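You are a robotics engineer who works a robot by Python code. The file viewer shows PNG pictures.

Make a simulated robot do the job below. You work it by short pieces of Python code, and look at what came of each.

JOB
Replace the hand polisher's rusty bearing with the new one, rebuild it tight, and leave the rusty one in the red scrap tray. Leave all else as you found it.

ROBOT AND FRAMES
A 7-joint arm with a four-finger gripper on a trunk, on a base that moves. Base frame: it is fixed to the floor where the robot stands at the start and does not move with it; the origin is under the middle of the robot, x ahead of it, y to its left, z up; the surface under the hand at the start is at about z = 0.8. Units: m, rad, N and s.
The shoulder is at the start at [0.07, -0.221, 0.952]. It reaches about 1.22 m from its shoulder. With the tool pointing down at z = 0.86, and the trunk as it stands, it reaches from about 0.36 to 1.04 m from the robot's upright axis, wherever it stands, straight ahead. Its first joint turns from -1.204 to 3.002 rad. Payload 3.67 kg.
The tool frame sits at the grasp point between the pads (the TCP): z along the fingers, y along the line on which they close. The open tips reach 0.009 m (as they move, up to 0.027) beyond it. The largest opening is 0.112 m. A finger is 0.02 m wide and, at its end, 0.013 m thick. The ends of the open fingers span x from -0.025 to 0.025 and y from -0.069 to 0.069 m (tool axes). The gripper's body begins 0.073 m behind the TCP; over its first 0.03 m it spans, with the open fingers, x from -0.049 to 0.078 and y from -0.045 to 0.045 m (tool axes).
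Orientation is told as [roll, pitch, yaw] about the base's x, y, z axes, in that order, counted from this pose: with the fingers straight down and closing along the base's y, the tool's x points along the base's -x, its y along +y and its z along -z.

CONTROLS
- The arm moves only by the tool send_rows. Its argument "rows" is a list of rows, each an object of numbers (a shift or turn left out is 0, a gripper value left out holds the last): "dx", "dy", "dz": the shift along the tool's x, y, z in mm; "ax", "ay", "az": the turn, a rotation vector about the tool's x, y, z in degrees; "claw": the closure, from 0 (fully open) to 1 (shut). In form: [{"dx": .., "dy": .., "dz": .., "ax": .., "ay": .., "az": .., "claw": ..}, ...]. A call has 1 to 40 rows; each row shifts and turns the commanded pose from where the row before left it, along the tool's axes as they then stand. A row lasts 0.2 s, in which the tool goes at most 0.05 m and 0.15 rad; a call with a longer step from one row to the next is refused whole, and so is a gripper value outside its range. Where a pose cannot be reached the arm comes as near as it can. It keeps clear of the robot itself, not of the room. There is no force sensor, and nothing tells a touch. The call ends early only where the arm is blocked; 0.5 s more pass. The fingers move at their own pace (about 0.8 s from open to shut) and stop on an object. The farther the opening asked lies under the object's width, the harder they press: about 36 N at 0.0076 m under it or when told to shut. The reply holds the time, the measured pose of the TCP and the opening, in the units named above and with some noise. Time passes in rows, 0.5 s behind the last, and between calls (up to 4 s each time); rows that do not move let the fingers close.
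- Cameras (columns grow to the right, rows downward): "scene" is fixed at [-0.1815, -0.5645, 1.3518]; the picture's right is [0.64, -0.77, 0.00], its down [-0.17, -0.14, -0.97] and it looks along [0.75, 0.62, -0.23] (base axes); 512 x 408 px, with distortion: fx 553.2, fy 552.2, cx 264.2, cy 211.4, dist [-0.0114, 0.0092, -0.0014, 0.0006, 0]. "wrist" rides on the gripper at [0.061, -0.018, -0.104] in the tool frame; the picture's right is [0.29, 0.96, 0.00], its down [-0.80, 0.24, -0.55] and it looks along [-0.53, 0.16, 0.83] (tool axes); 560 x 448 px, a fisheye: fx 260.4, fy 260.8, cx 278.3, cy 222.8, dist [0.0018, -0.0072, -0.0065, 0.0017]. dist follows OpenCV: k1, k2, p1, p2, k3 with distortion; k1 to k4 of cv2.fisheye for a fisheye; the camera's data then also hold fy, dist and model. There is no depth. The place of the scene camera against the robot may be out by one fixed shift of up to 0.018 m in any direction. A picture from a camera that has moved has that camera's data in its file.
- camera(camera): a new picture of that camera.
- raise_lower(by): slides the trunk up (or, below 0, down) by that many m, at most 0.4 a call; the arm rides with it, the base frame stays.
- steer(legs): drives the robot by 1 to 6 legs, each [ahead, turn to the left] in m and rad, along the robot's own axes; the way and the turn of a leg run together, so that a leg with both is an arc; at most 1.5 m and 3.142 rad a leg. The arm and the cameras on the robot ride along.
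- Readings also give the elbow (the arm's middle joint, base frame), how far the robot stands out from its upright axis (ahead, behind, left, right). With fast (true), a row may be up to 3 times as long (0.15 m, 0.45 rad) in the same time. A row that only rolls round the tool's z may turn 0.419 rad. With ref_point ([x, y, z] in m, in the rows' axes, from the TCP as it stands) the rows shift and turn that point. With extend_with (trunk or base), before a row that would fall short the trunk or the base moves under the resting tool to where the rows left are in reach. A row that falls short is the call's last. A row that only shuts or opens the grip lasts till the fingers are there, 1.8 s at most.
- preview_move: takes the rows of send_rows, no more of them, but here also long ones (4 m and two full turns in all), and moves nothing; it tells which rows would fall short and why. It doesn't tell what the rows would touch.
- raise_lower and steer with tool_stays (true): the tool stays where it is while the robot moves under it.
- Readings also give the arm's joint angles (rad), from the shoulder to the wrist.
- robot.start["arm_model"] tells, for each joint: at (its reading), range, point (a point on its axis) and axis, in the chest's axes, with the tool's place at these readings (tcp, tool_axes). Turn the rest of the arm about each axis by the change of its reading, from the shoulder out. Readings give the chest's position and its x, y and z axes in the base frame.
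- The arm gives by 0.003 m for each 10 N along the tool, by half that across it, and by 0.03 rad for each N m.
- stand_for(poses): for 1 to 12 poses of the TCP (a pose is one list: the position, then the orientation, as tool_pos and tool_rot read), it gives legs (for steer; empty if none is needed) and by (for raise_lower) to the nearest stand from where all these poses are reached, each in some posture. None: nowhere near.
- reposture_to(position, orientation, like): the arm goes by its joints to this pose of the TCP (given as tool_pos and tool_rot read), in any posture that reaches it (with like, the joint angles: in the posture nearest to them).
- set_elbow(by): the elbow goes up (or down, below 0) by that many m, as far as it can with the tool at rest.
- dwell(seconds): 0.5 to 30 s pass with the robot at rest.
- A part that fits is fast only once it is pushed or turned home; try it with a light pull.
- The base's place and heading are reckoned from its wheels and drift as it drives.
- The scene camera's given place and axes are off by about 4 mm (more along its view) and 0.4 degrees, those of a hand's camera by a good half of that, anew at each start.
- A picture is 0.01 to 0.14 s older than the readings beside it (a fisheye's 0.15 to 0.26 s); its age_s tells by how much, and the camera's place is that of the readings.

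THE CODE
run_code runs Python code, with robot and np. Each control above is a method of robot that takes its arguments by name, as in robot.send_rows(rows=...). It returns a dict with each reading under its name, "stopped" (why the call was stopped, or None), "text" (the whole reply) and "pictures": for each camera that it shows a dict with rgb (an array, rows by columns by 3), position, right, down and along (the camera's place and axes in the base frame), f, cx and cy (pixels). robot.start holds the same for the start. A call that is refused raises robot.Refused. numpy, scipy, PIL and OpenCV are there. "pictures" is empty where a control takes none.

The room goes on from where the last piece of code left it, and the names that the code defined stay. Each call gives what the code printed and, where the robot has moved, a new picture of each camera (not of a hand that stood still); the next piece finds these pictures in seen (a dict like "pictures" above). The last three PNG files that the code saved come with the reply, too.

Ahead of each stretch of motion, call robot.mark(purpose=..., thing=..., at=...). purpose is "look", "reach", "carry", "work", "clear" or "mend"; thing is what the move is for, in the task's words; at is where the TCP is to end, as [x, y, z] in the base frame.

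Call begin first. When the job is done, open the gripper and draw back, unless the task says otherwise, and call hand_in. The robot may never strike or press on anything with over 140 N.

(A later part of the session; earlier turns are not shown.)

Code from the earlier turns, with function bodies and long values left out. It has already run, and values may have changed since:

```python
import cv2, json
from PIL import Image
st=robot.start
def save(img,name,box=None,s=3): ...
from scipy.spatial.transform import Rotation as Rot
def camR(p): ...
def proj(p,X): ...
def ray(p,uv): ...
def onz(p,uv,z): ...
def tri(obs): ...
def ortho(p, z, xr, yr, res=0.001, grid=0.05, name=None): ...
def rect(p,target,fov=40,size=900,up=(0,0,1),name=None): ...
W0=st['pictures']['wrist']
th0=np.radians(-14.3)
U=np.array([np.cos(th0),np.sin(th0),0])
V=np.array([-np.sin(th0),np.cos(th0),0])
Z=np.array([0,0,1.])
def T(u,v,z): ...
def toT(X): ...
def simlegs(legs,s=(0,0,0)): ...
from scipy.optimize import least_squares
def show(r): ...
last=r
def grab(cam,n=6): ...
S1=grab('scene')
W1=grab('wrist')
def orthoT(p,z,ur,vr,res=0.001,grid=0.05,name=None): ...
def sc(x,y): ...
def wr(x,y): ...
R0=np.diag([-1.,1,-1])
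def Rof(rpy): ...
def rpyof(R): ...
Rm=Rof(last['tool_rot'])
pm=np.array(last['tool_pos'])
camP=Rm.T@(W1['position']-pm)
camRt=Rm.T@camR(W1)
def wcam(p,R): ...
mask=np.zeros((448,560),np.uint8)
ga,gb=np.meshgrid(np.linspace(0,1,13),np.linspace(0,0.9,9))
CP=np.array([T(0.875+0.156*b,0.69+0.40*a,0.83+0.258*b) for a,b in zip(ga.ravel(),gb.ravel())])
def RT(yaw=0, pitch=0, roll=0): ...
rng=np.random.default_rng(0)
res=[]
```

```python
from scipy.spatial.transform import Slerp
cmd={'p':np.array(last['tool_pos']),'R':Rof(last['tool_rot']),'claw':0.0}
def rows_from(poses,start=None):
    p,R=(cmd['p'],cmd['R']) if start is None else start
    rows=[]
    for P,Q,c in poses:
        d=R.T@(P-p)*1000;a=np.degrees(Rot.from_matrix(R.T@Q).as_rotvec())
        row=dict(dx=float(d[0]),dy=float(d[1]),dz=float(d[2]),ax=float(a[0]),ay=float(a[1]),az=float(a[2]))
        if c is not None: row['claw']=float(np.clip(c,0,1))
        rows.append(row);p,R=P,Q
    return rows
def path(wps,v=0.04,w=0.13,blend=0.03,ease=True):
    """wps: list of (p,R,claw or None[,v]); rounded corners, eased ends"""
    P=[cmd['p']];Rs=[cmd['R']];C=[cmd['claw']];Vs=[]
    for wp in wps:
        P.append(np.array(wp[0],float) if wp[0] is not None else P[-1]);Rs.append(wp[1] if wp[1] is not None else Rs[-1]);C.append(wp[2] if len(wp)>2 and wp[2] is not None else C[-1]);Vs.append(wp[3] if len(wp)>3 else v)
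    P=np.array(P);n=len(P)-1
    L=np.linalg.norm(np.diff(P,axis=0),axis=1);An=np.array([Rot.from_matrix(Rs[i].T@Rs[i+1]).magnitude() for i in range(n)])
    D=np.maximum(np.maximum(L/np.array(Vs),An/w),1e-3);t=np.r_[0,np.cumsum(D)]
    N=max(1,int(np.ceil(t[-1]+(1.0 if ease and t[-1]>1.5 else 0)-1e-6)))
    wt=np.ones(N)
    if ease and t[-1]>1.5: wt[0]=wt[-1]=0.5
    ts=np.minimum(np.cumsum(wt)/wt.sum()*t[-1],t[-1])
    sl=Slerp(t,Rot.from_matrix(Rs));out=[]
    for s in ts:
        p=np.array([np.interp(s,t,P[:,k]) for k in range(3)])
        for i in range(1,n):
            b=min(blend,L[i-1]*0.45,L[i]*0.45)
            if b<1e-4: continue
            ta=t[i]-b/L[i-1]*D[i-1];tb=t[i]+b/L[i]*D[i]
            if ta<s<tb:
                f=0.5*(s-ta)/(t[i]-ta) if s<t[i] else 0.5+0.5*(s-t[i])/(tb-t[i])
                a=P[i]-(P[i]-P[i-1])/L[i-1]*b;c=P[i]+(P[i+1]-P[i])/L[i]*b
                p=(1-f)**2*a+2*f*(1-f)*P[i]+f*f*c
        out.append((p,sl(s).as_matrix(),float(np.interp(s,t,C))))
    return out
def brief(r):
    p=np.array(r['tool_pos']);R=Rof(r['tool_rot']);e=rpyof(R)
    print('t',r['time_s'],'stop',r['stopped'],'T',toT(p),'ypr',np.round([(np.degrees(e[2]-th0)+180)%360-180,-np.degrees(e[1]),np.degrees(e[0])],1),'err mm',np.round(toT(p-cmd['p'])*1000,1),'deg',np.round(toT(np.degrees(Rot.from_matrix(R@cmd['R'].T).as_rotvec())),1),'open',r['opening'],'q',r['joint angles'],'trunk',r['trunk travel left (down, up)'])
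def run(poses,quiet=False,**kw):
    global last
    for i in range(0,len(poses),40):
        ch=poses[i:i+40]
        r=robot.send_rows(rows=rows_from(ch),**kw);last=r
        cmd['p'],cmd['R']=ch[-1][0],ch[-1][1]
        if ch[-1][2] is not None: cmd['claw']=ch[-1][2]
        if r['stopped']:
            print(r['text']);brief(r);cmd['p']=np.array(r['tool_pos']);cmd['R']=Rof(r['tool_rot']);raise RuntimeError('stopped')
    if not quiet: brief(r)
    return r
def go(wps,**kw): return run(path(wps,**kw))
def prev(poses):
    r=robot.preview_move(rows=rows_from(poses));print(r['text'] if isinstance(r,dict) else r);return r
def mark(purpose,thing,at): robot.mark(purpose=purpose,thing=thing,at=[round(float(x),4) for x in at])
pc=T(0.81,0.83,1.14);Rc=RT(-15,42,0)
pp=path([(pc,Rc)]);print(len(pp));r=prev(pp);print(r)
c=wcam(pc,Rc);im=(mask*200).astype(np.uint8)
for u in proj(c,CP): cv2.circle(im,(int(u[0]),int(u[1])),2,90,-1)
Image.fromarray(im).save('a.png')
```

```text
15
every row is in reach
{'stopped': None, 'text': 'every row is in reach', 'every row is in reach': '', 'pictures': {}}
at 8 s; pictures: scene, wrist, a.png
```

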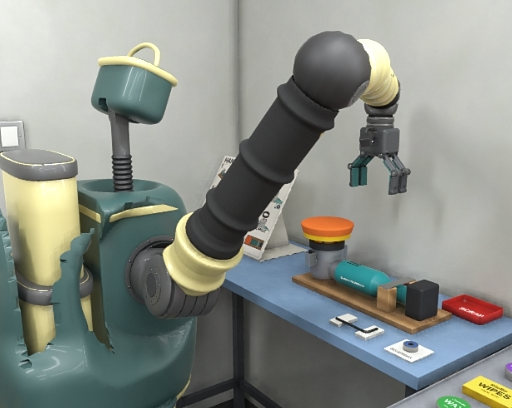

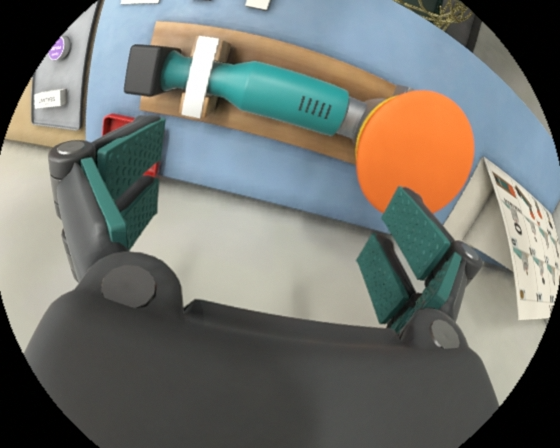

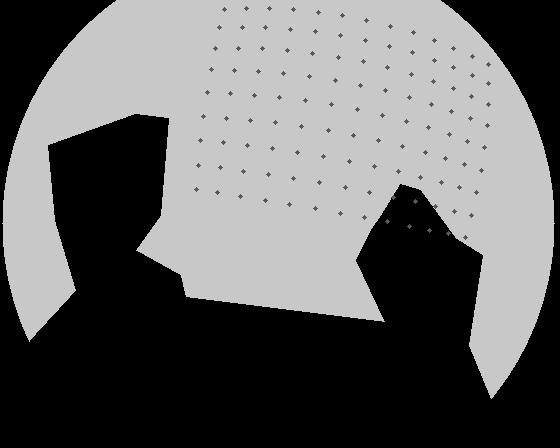

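```python
pc=T(0.81,0.89,1.14);Rc=RT(-14,43,0)
c=wcam(pc,Rc);uv=proj(c,CP);print(mask[np.clip(uv[:,1].astype(int),0,447),uv[:,0].astype(int)].reshape(9,13),uv[:,1].min())
mark('look','instruction card of the hand polisher',pc)
go([(T(0.84,0.46,1.11),RT(-4,12,0))])
W2=grab('wrist')
go([(pc,Rc)])
W3=grab('wrist',10);S3=grab('scene')
save(W2['rgb'],'a.png',(80,0,560,330),3)
rc=rect(W3,T(0.95,0.89,0.96),85,1400,name='b.png')
```

```text
[[1 1 1 1 1 1 1 1 1 1 1 1 1]
 [1 1 1 1 1 1 1 1 1 1 1 1 1]
 [1 1 1 1 1 1 1 1 1 1 1 1 1]
 [1 1 1 1 1 1 1 1 1 1 1 1 1]
 [1 1 1 1 1 1 1 1 1 1 1 1 1]
 [1 1 1 1 1 1 1 1 1 1 1 1 1]
 [0 1 1 1 1 1 1 1 1 1 1 1 1]
 [0 1 1 1 1 1 1 1 1 1 0 0 1]
 [0 1 1 1 1 1 1 1 1 1 0 0 0]] 4.049034461011473
t 9.9 stop None T [0.8417 0.4621 1.1079] ypr [-4.  12.1 -0.2] err mm [ 1.7  2.1 -2.1] deg [-0.2 -0.1 -0. ] open 0.1121 q [2.728, 0.749, 1.182, 2.183, -0.86, -1.485, 1.33] trunk [-0.4, 0.44]
t 12.7 stop None T [0.8118 0.8905 1.1422] ypr [-14.2  43.3   0.2] err mm [1.8 0.5 2.2] deg [ 0.1 -0.3 -0.1] open 0.1121 q [2.71, -0.145, 1.466, 1.707, -1.155, -1.529, 1.972] trunk [-0.4, 0.44]
at 13 s; pictures: scene, wrist, a.png, b.png
```

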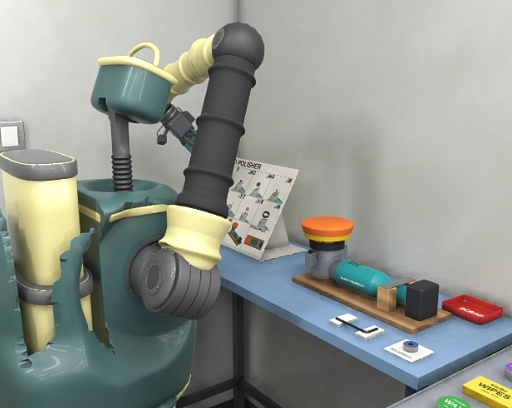

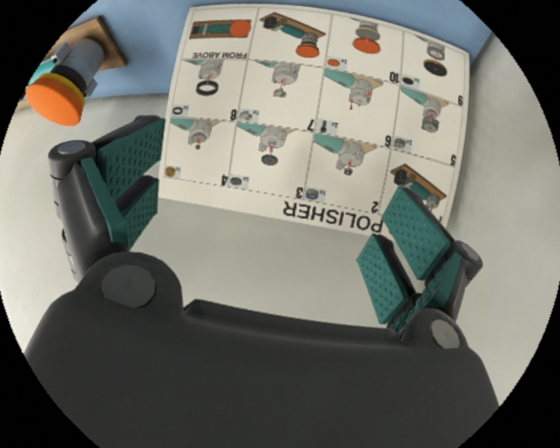

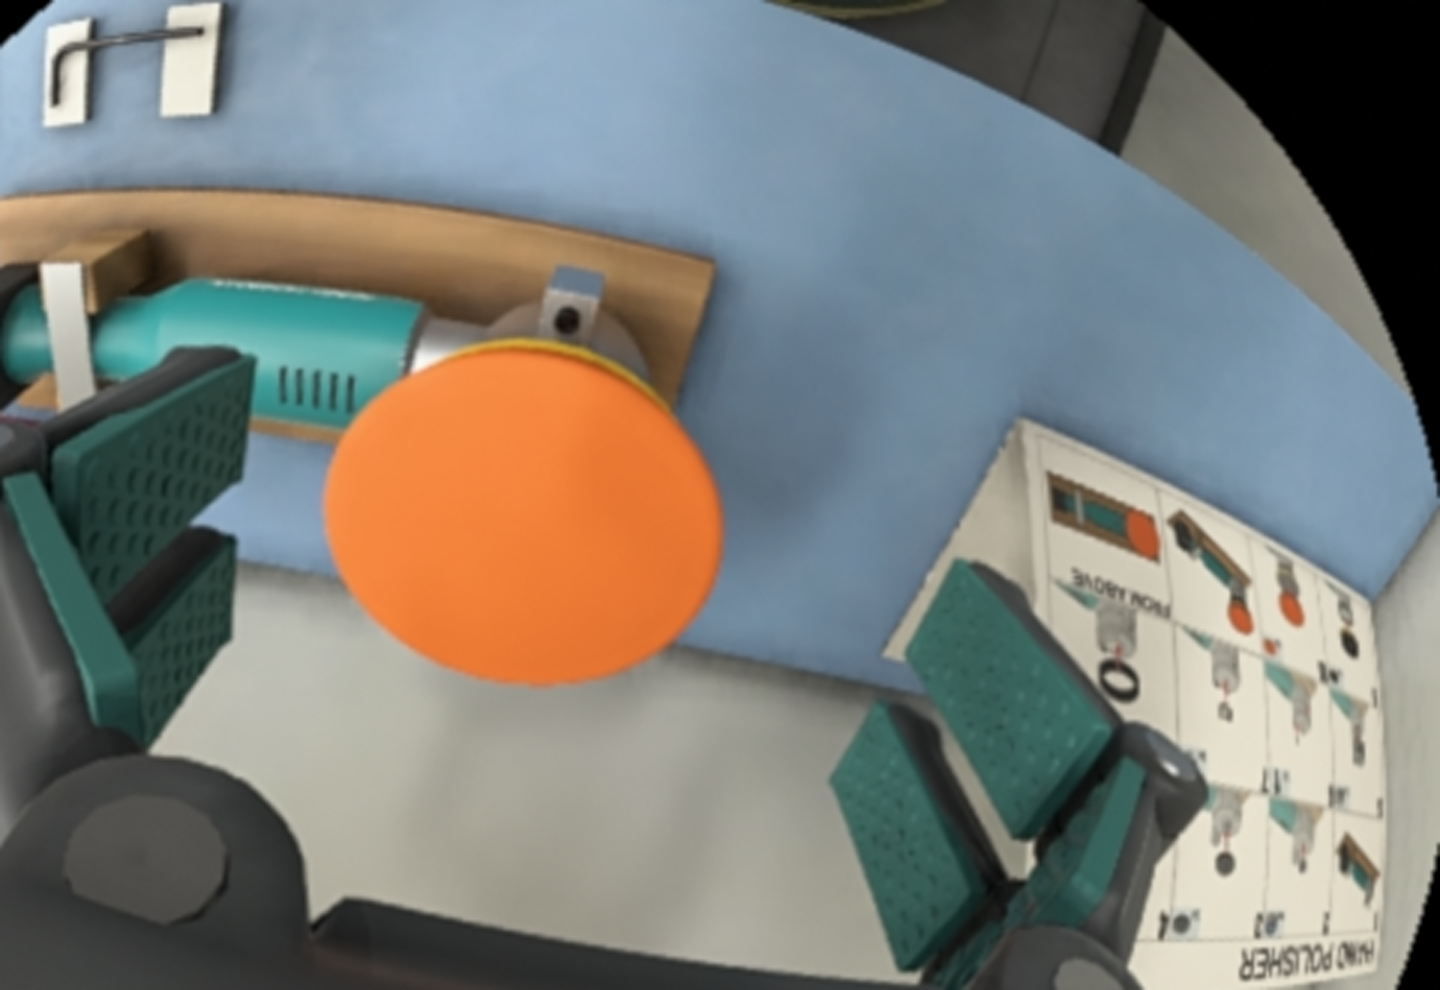

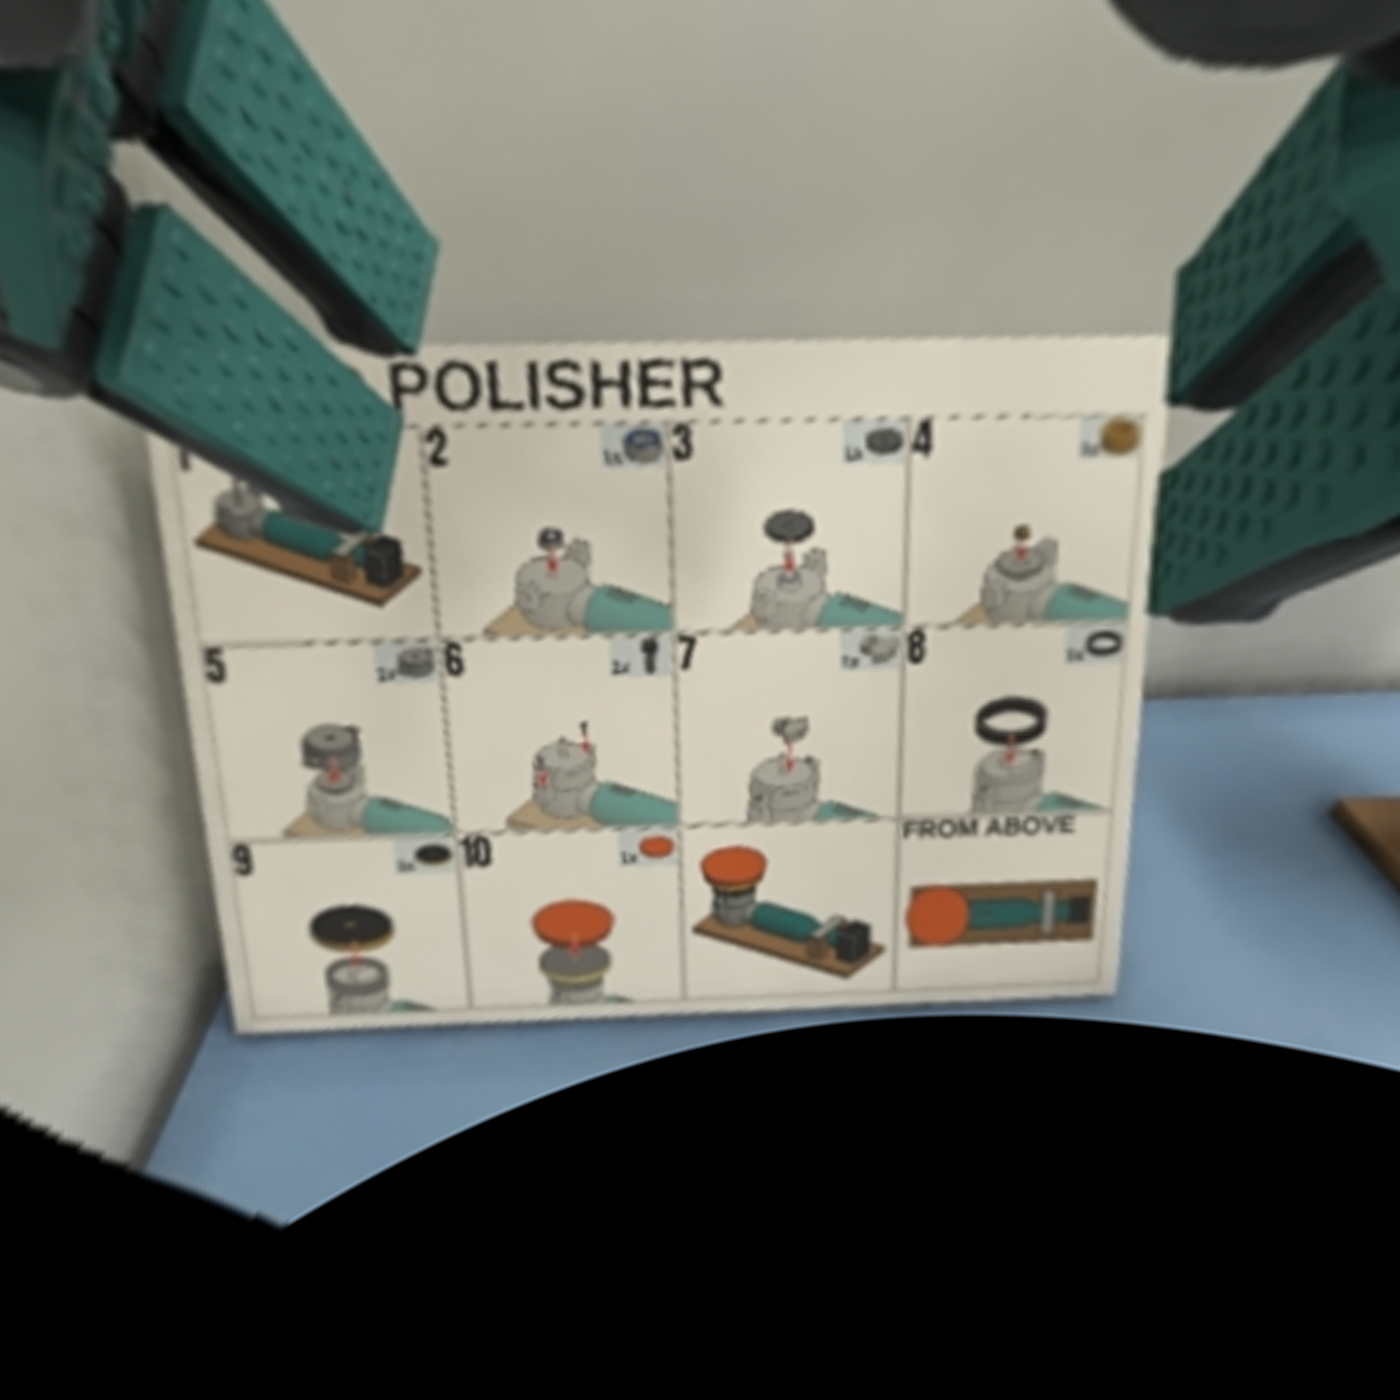

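```python
def sharp(im,s=2.5,a=1.2):
    f=im.astype(np.float32);return np.clip(f+a*(f-cv2.GaussianBlur(f,(0,0),s)),0,255).astype(np.uint8)
im=sharp(rc['rgb'],4,1.2)
save(im,'a.png',(420,410,1160,840),2.2)
save(im,'b.png',(170,630,920,1030),2.2)
rect(W3,T(0.92,0.44,0.92),35,1000,name='c.png');
```

```text
at 13 s; pictures: a.png, b.png, c.png
```

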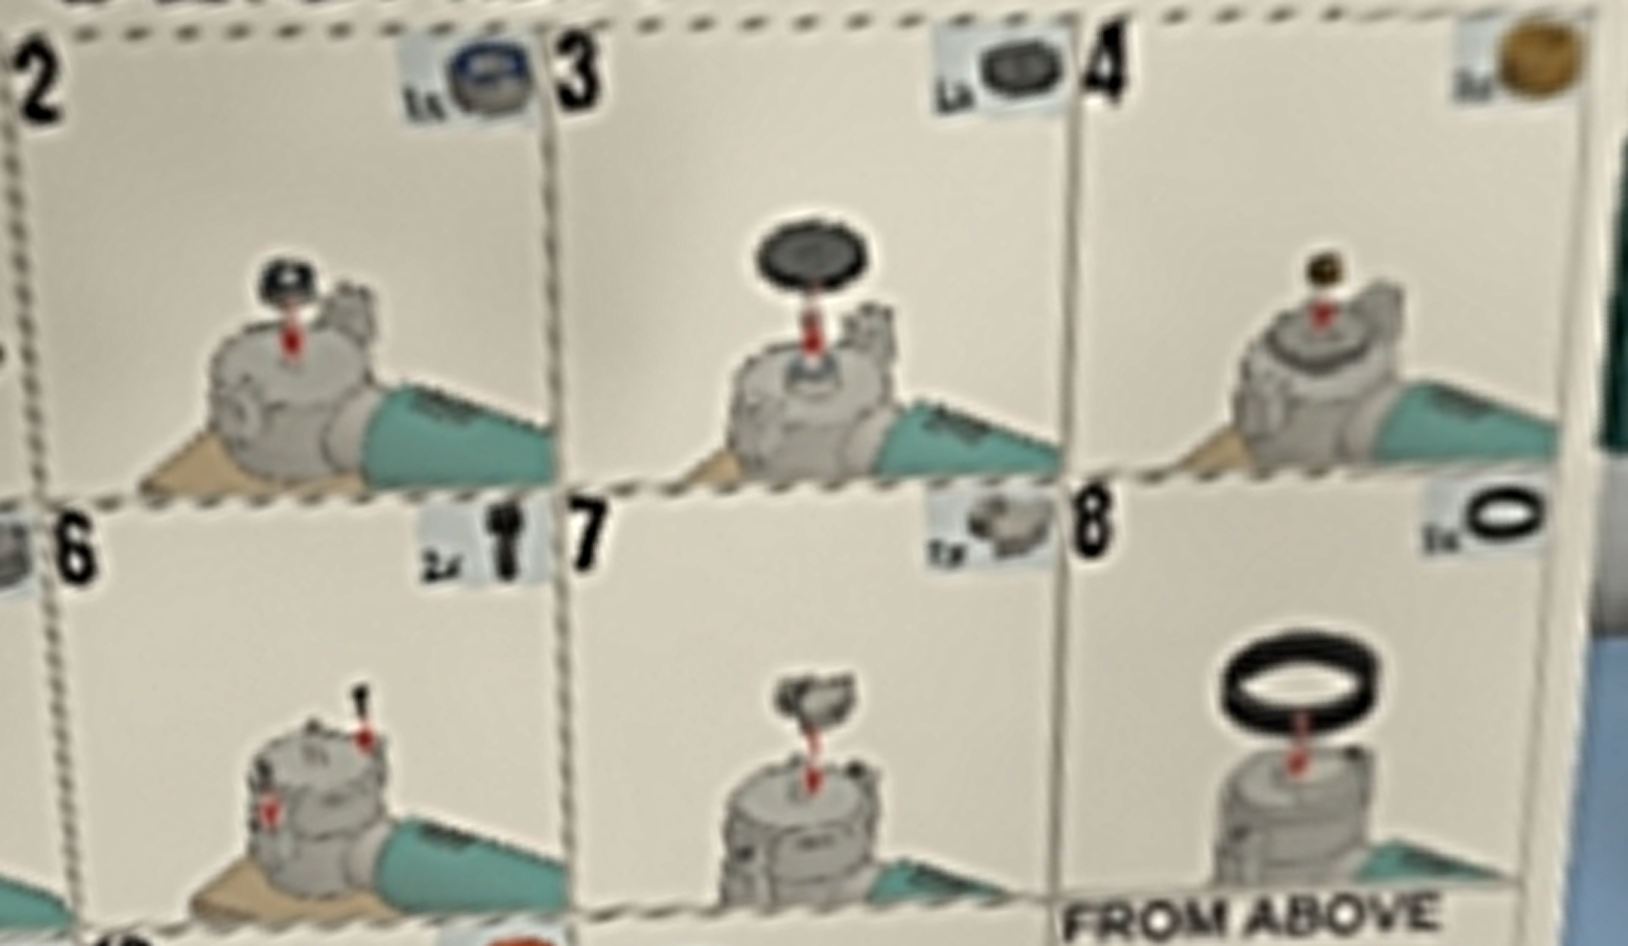

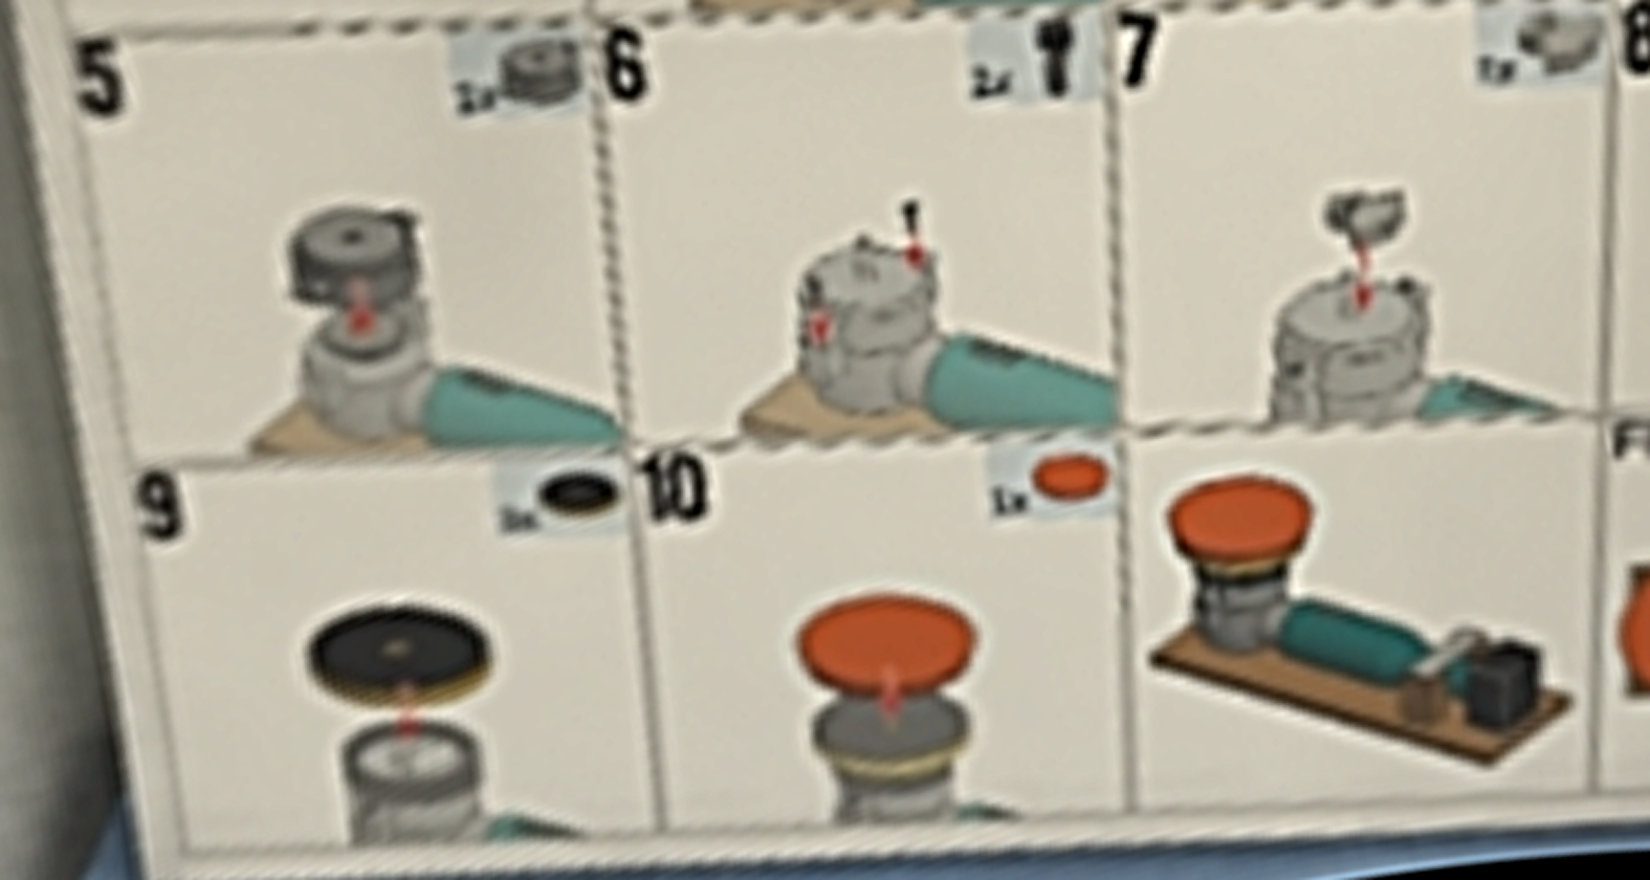

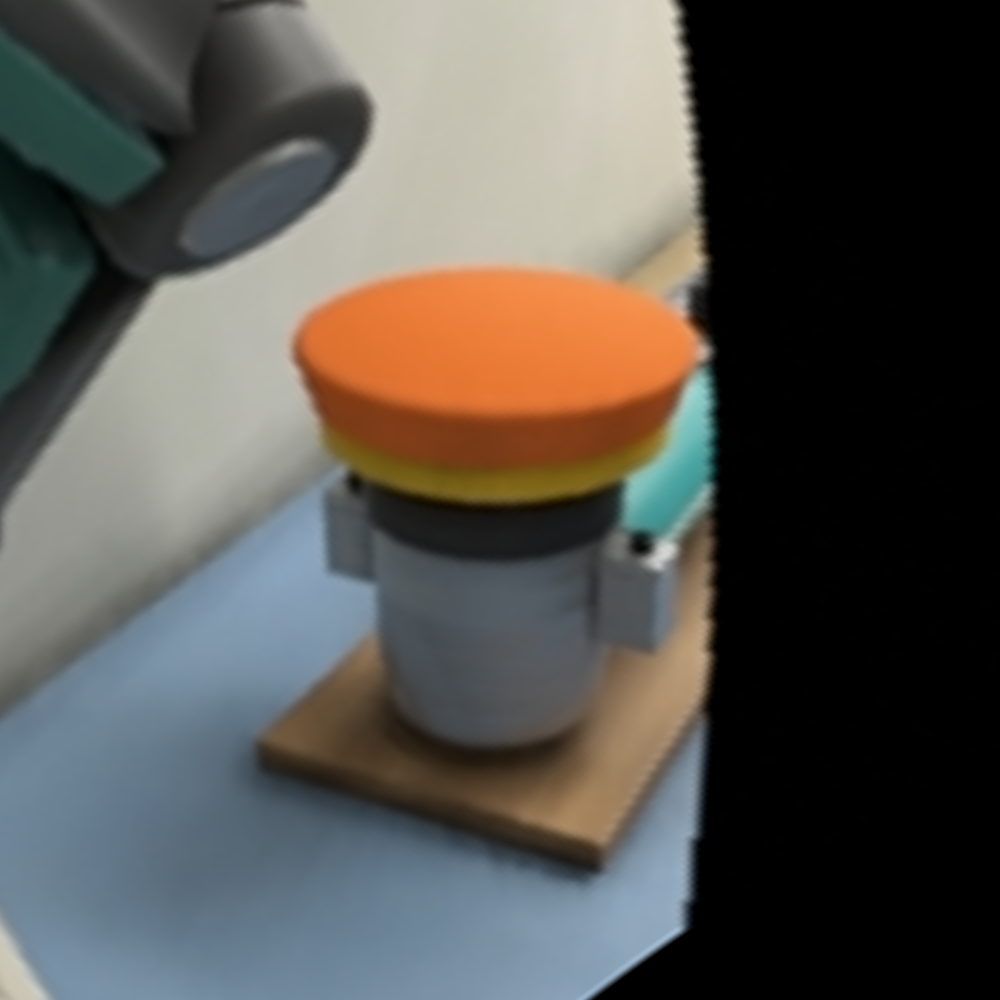

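```python
def blobedge(p,seed,fn):
    im=cv2.resize(p['rgb'],None,fx=4,fy=4,interpolation=cv2.INTER_CUBIC).astype(int)
    m=fn(im).astype(np.uint8);n,l=cv2.connectedComponents(m);m=(l==l[int(seed[1]*4),int(seed[0]*4)]).astype(np.uint8)
    c=max(cv2.findContours(m,cv2.RETR_EXTERNAL,cv2.CHAIN_APPROX_NONE)[0],key=len)[:,0]
    return (c+.5)/4-.5
def circ(c,r,z,n=90):
    a=np.linspace(0,2*np.pi,n);return np.array([T(c[0]+r*np.cos(t),c[1]+r*np.sin(t),z) for t in a])
def draw(p,curves,col=(255,0,255)):
    im=p['rgb'].copy()
    for cv in curves:
        uv=proj(p,cv)
        for u in uv: cv2.circle(im,(int(round(u[0]*16)),int(round(u[1]*16))),12,col,-1,cv2.LINE_AA,4)
    return im
r3=rect(W3,T(0.92,0.44,0.92),35,1000)
pts={
 'screwF':[(W2,wr(568,320)),(r3,(642,539))],
 'boardFL':[(W2,wr(714,262)),(r3,(603,845))],
 'cardBR':[(W2,wr(1022,420)),(W1,wr(1213,470)),(rc,(1115,995))],
 'cardTR':[(W1,wr(1316,960)),(rc,(1168,336))],
 'cardBL':[(W2,wr(1376,600)),(rc,(237,1033))],
 'strapF':[(W1,wr(418,114)),(W2,wr(80,264))],
 'keyblock':[(W1,wr(560,29)),(W2,wr(213,113))],
 'keyblock2':[(W1,wr(497,17)),(W2,wr(161,115))],
}
for k,o in pts.items():
    X,e=tri(o);print(k,toT(X),e)
e2=blobedge(W2,(255,170),lambda a:(a[...,0]-a[...,2]>90)&(a[...,0]-a[...,1]>55))
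e1=blobedge(W1,(415,140),lambda a:(a[...,0]-a[...,2]>90)&(a[...,0]-a[...,1]>55))
e1=e1[(e1[:,1]<180)&(e1[:,0]>385)][::8];e2=e2[::8]
top3=[(294,352),(330,305),(400,278),(500,267),(600,282),(670,315),(640,392),(560,413),(480,416),(400,408),(330,385)]
def f(q):
    o=[]
    for p,E in((W1,e1),(W2,e2),(r3,top3)):
        X=toT([onz(p,u,q[3]) for u in E]);o+=list((np.hypot(X[:,0]-q[0],X[:,1]-q[1])-q[2])*1000)
    return np.array(o)
s=least_squares(f,[0.92,0.44,0.07,0.99],loss='soft_l1');print(s.x,np.std(s.fun))
Image.fromarray(draw(r3,[circ(s.x[:2],s.x[2],s.x[3])])).save('a.png')
```

```text
screwF [0.8637 0.4435 0.9188] [array([ 0. , -0.1]), array([-0.4, -0.2])]
boardFL [0.8503 0.5017 0.8322] [array([-0.1,  0.6]), array([2.5, 1. ])]
cardBR [0.8769 0.6914 0.8268] [array([ 0.3, -0.2]), array([-0.2,  0. ]), array([ 0.1, -0.7])]
cardTR [1.0286 0.6906 1.0865] [array([-0.1, -0.6]), array([ 0.1, -2.6])]
cardBL [0.8676 1.1009 0.8398] [array([-0.1,  0.9]), array([0.1, 5.2])]
strapF [0.8723 0.2117 0.895 ] [array([0.1, 0.1]), array([-0.1, -0.1])]
keyblock [0.8111 0.2461 0.826 ] [array([0. , 0.1]), array([-0., -0.])]
keyblock2 [0.8117 0.2165 0.8278] [array([-0.2, -0.4]), array([0.3, 0.3])]
[0.9218 0.4437 0.0698 0.9845] 1.0481277010217822
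at 13 s; pictures: a.png
```

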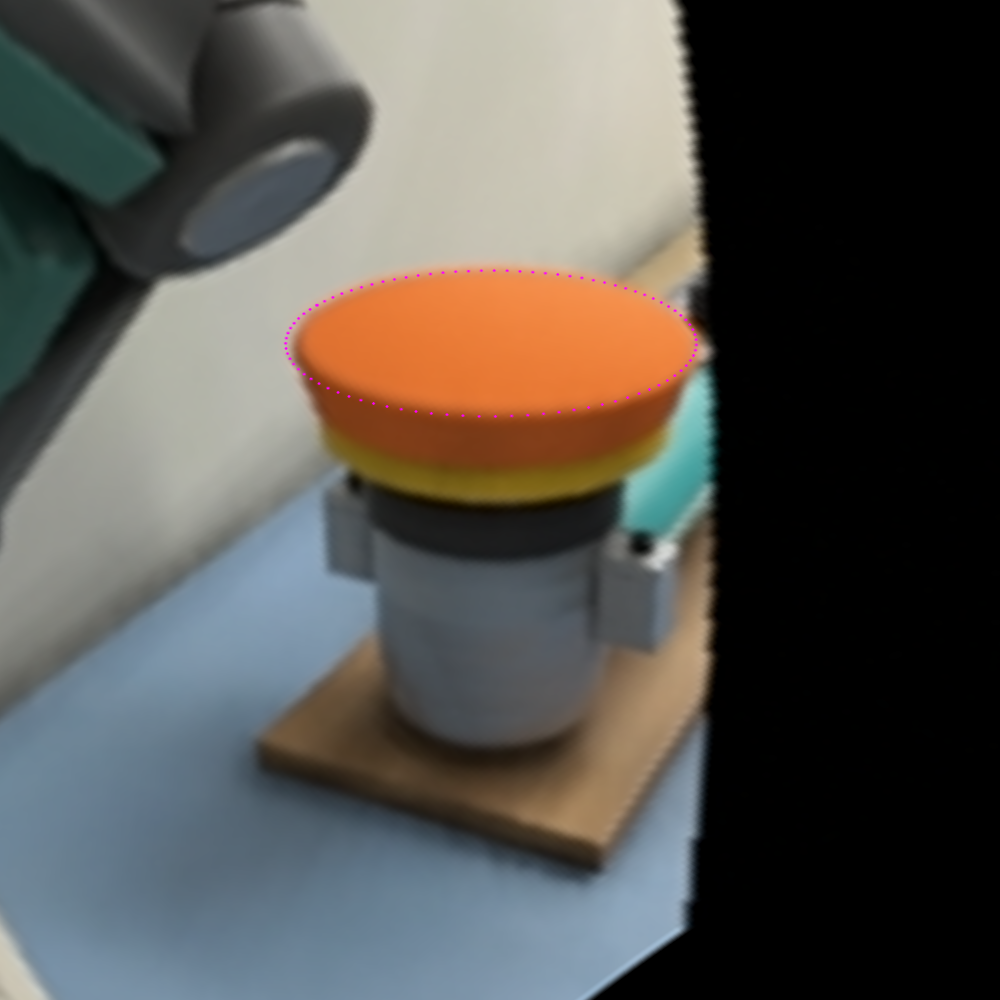

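```python
AX=np.array([0.9218,0.4437])
def sil(p,uv,ax=None):
    ax=AX if ax is None else ax
    o=toT(p['position']);r=toT(ray(p,uv));t=((ax-o[:2])@r[:2])/(r[:2]@r[:2]);X=o+t*r
    return round(float(np.cross(r[:2]/np.linalg.norm(r[:2]),X[:2]-ax)),4),round(float(X[2]),4)
def oncyl(p,uv,rad,ax=None):
    ax=AX if ax is None else ax
    o=toT(p['position']);r=toT(ray(p,uv));d=o[:2]-ax
    a=r[:2]@r[:2];b=2*d@r[:2];c=d@d-rad**2;t=(-b-np.sqrt(b*b-4*a*c))/2/a;return o+t*r
import warnings;warnings.filterwarnings('ignore')
for nm,uv in [('padtopL',(294,352)),('padbotL',(320,418)),('padbotR',(668,420)),('plateL',(323,440)),('plateR',(665,440)),('ringL',(368,510)),('ringR',(622,510)),('covL',(378,600)),('covR',(603,660)),('baseL',(383,680))]: print(nm,sil(r3,uv))
for nm,uv,rad in [('padtop',(492,415),0.07),('padbot',(492,468),0.0615),('platebot',(492,502),0.061),('ringbot',(492,560),0.047),('covbot',(492,618),0.044),('basebot',(492,747),0.042)]: print(nm,oncyl(r3,uv,rad))
s1=rect(S1,onz(S1,(327,250),0.92),10,1000);Image.fromarray(sharp(s1['rgb'],8,0.8)).save('a.png')
axs=toT(onz(S1,sc(285,140),0.985))[:2];print(axs)
save(sharp(r3['rgb'],8,1.0),'b.png',(250,380,750,700),3)
```

```text
padtopL (0.067, 0.9817)
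padbotL (0.0595, 0.9566)
padbotR (-0.0618, 0.9557)
plateL (0.0589, 0.9482)
plateR (-0.0611, 0.9481)
ringL (0.0442, 0.9193)
ringR (-0.0471, 0.9193)
covL (0.0419, 0.8819)
covR (-0.0421, 0.8556)
baseL (0.0412, 0.8469)
padtop [0.8904 0.5063 0.9849]
padbot [0.8942 0.4987 0.9631]
platebot [0.8945 0.4982 0.9509]
ringbot [0.9007 0.4857 0.9223]
covbot [0.9021 0.483  0.8981]
basebot [0.9031 0.4813 0.8434]
[0.9463 0.4797]
at 13 s; pictures: a.png, b.png
```

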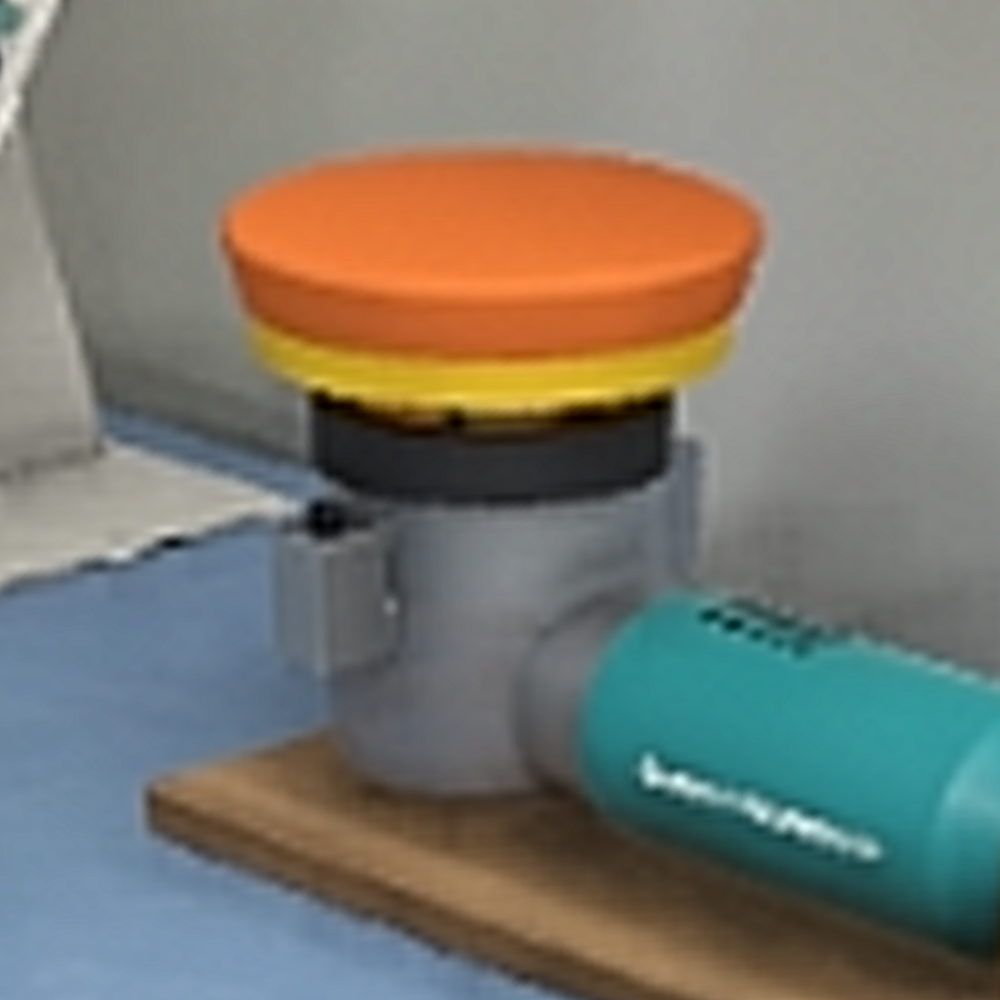

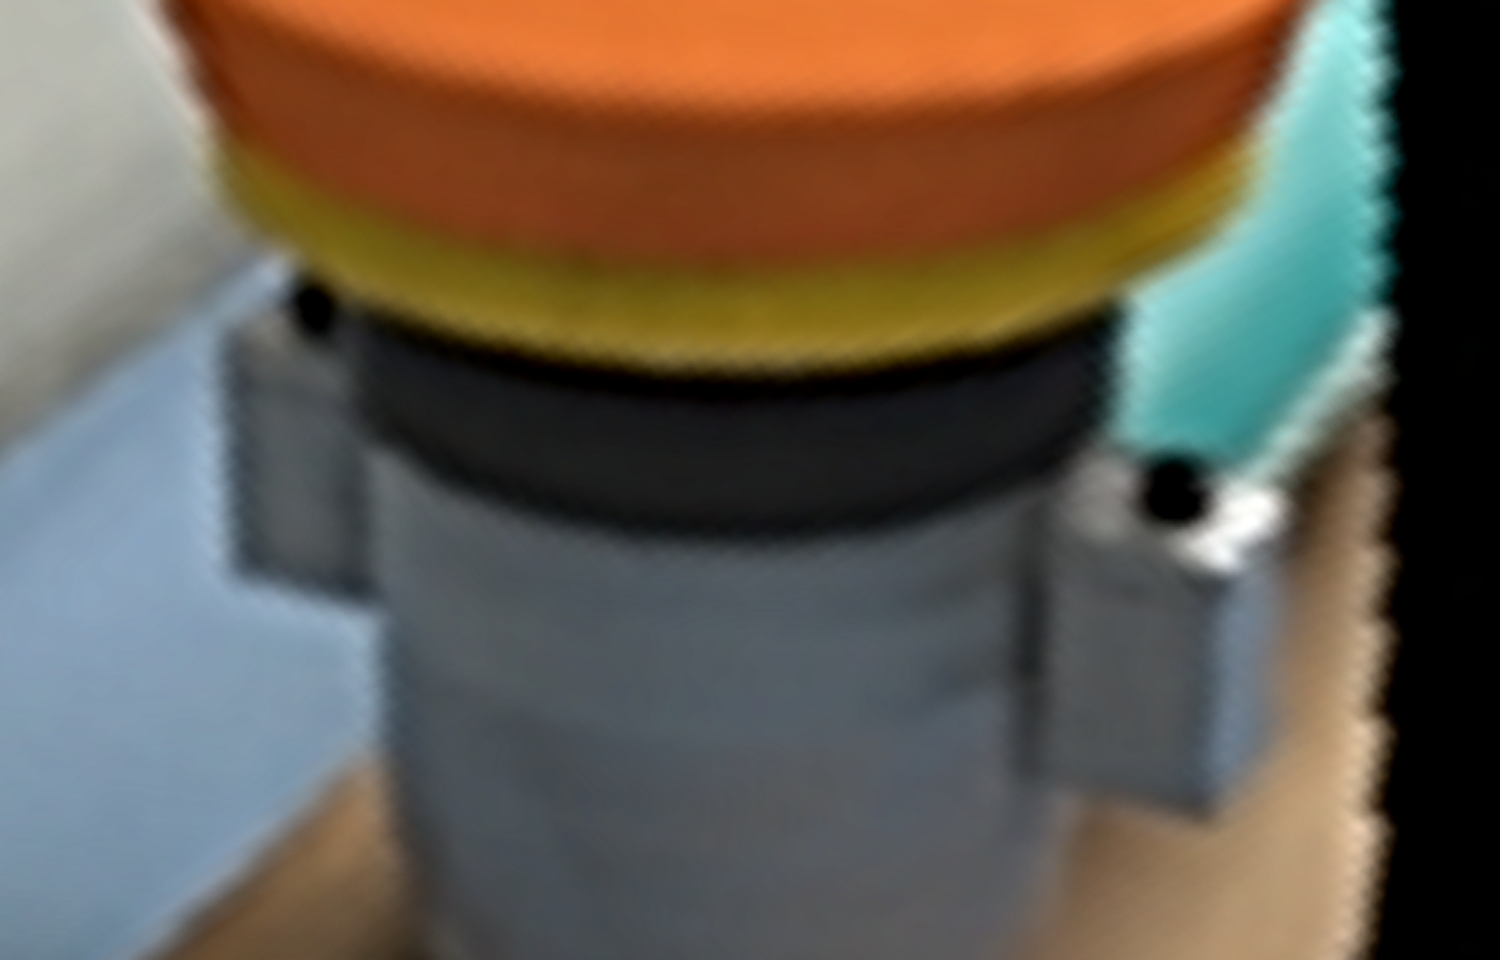

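```python
rs=[robot.camera(camera='wrist') for i in range(10)]
print(rs[0]['text'])
for r in rs: print(r.get('time_s'),r.get('tool_pos'),r.get('tool_rot'),r['pictures']['wrist']['position'],r['pictures']['wrist']['along'])
print(cmd['p'],rpyof(cmd['R']))
AM=st['arm_model'];q0=np.array(AM['at']);JP=np.array(AM['point']);JA=np.array(AM['axis']);JA/=np.linalg.norm(JA,axis=1)[:,None];JR=np.array(AM['range'])
def fk(q,chest=None,dz=0):
    R=np.eye(3);t=np.zeros(3);pts=[];axs=[]
    for i in range(7):
        pts.append(R@JP[i]+t);axs.append(R@JA[i])
        Q=Rot.from_rotvec(JA[i]*(q[i]-q0[i])).as_matrix()
        t=R@(JP[i]-Q@JP[i])+t;R=R@Q
    p=R@np.array(AM['tcp'])+t;Rt=R@np.array(AM['tool_axes']).T
    cp,cA=chest if chest else (np.array(last['chest position']),np.array(last['chest axes']).T)
    cp=cp+[0,0,dz]
    return cA@p+cp,cA@Rt,np.array(pts)@cA.T+cp,np.array(axs)@cA.T
p,R,pts,axs=fk(last['joint angles']);print(p,last['tool_pos'],rpyof(R),last['tool_rot']);print(toT(pts))
```

```text
taken
None None None [0.8965 0.702  1.1757] [ 0.9177 -0.3138 -0.2439]
None None None [0.8965 0.702  1.1757] [ 0.9177 -0.3138 -0.2439]
None None None [0.8965 0.702  1.1757] [ 0.9177 -0.3138 -0.2439]
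None None None [0.8965 0.702  1.1757] [ 0.9177 -0.3138 -0.2439]
None None None [0.8965 0.702  1.1757] [ 0.9177 -0.3138 -0.2439]
None None None [0.8965 0.702  1.1757] [ 0.9177 -0.3138 -0.2439]
None None None [0.8965 0.702  1.1757] [ 0.9177 -0.3138 -0.2439]
None None None [0.8965 0.702  1.1757] [ 0.9177 -0.3138 -0.2439]
None None None [0.8965 0.702  1.1757] [ 0.9177 -0.3138 -0.2439]
None None None [0.8965 0.702  1.1757] [ 0.9177 -0.3138 -0.2439]
[1.0047 0.6624 1.14  ] [ 0.     -0.7505 -0.4939]
[1.0066 0.6636 1.1409] [1.0066, 0.6624, 1.1422] [ 0.0033 -0.7524 -0.4971] [0.004, -0.756, -0.498]
[[0.4448 0.4326 0.9516]
 [0.4451 0.3473 0.9516]
 [0.5097 0.3701 1.0919]
 [0.6614 0.4593 1.4126]
 [0.6727 0.6161 1.3989]
 [0.6646 0.928  1.3026]
 [0.7011 0.919  1.2624]]
at 13 s; pictures: none, as the robot has not moved
```

```python
def rel(r,w):
    R=Rof(r['tool_rot']);return R.T@(w['position']-np.array(r['tool_pos'])),R.T@camR(w)
for r,w in[(st,W0),(last,W3),(last,seen['wrist'])]:
    a,b=rel(r,w);print(a,np.degrees(Rot.from_matrix(camRt.T@b).as_rotvec()))
print(camP)
def ik(p,R,qs,dz=0,chest=None,wq=0.002):
    def f(q):
        a,b,_,_=fk(q,chest,dz);return np.r_[(a-p),0.2*Rot.from_matrix(b@R.T).as_rotvec(),wq*(q-qs)]
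    s=least_squares(f,np.clip(qs,JR[:,0]+0.06,JR[:,1]-0.06),bounds=(JR[:,0]+0.05,JR[:,1]-0.05));return s.x,np.linalg.norm(s.fun[:6])
def Rside(yaw,camleft=True,pitch=0):
    # fingers horizontal along yaw (deg, table frame), closing vertical
    a=th0+np.radians(yaw);pz=np.radians(pitch)
    z=np.array([np.cos(a)*np.cos(pz),np.sin(a)*np.cos(pz),-np.sin(pz)]);x=np.array([-np.sin(a),np.cos(a),0])*(1 if camleft else -1)
    return np.stack([x,np.cross(z,x),z],1)
def aim(yaw,r,z,c=None):
    c=AX if c is None else c
    return T(c[0]-r*np.cos(np.radians(yaw)),c[1]-r*np.sin(np.radians(yaw)),z)
poses=[]
for yaw in(-60,-30,0,30,60):
  for cl in(True,False):
    P=aim(yaw,0.07,0.968);R=Rside(yaw,cl)
    r=robot.stand_for(poses=[[*map(float,P),*map(float,rpyof(R))]]);print(yaw,cl,r['text'])
for v in(0.35,0.6,0.8):
  for cl in(True,False):
    P=T(0.68,v,0.84);R=Rside(0,cl)
    r=robot.stand_for(poses=[[*map(float,P),*map(float,rpyof(R))]]);print(v,cl,r['text'])
```

```text
[ 0.0603 -0.0201 -0.103 ] [ 0.0873 -0.0095 -0.0757]
[ 0.0612 -0.0174 -0.1038] [ 0.1996 -0.0325 -0.1319]
[ 0.0612 -0.0174 -0.1038] [ 0.1996 -0.0325 -0.1319]
[ 0.0598 -0.0167 -0.104 ]
-60 True legs: []
by: 0.0
-60 False legs: []
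by: 0.0
-30 True legs: [[-0.075, 0.0]]
by: 0.0
-30 False legs: [[-0.075, 0.0]]
by: 0.0
0 True legs: []
by: 0.4
0 False legs: []
by: 0.4
30 True legs: []
by: -0.3
30 False legs: []
by: -0.3
60 True legs: []
by: -0.1
60 False legs: []
by: -0.1
0.35 True legs: []
by: 0.3
0.35 False legs: []
by: 0.3
0.6 True legs: []
by: 0.2
0.6 False legs: []
by: 0.2
0.8 True legs: [[-0.075, 0.0]]
by: 0.0
0.8 False legs: [[-0.075, 0.0]]
by: 0.0
at 13 s; pictures: scene, wrist
```

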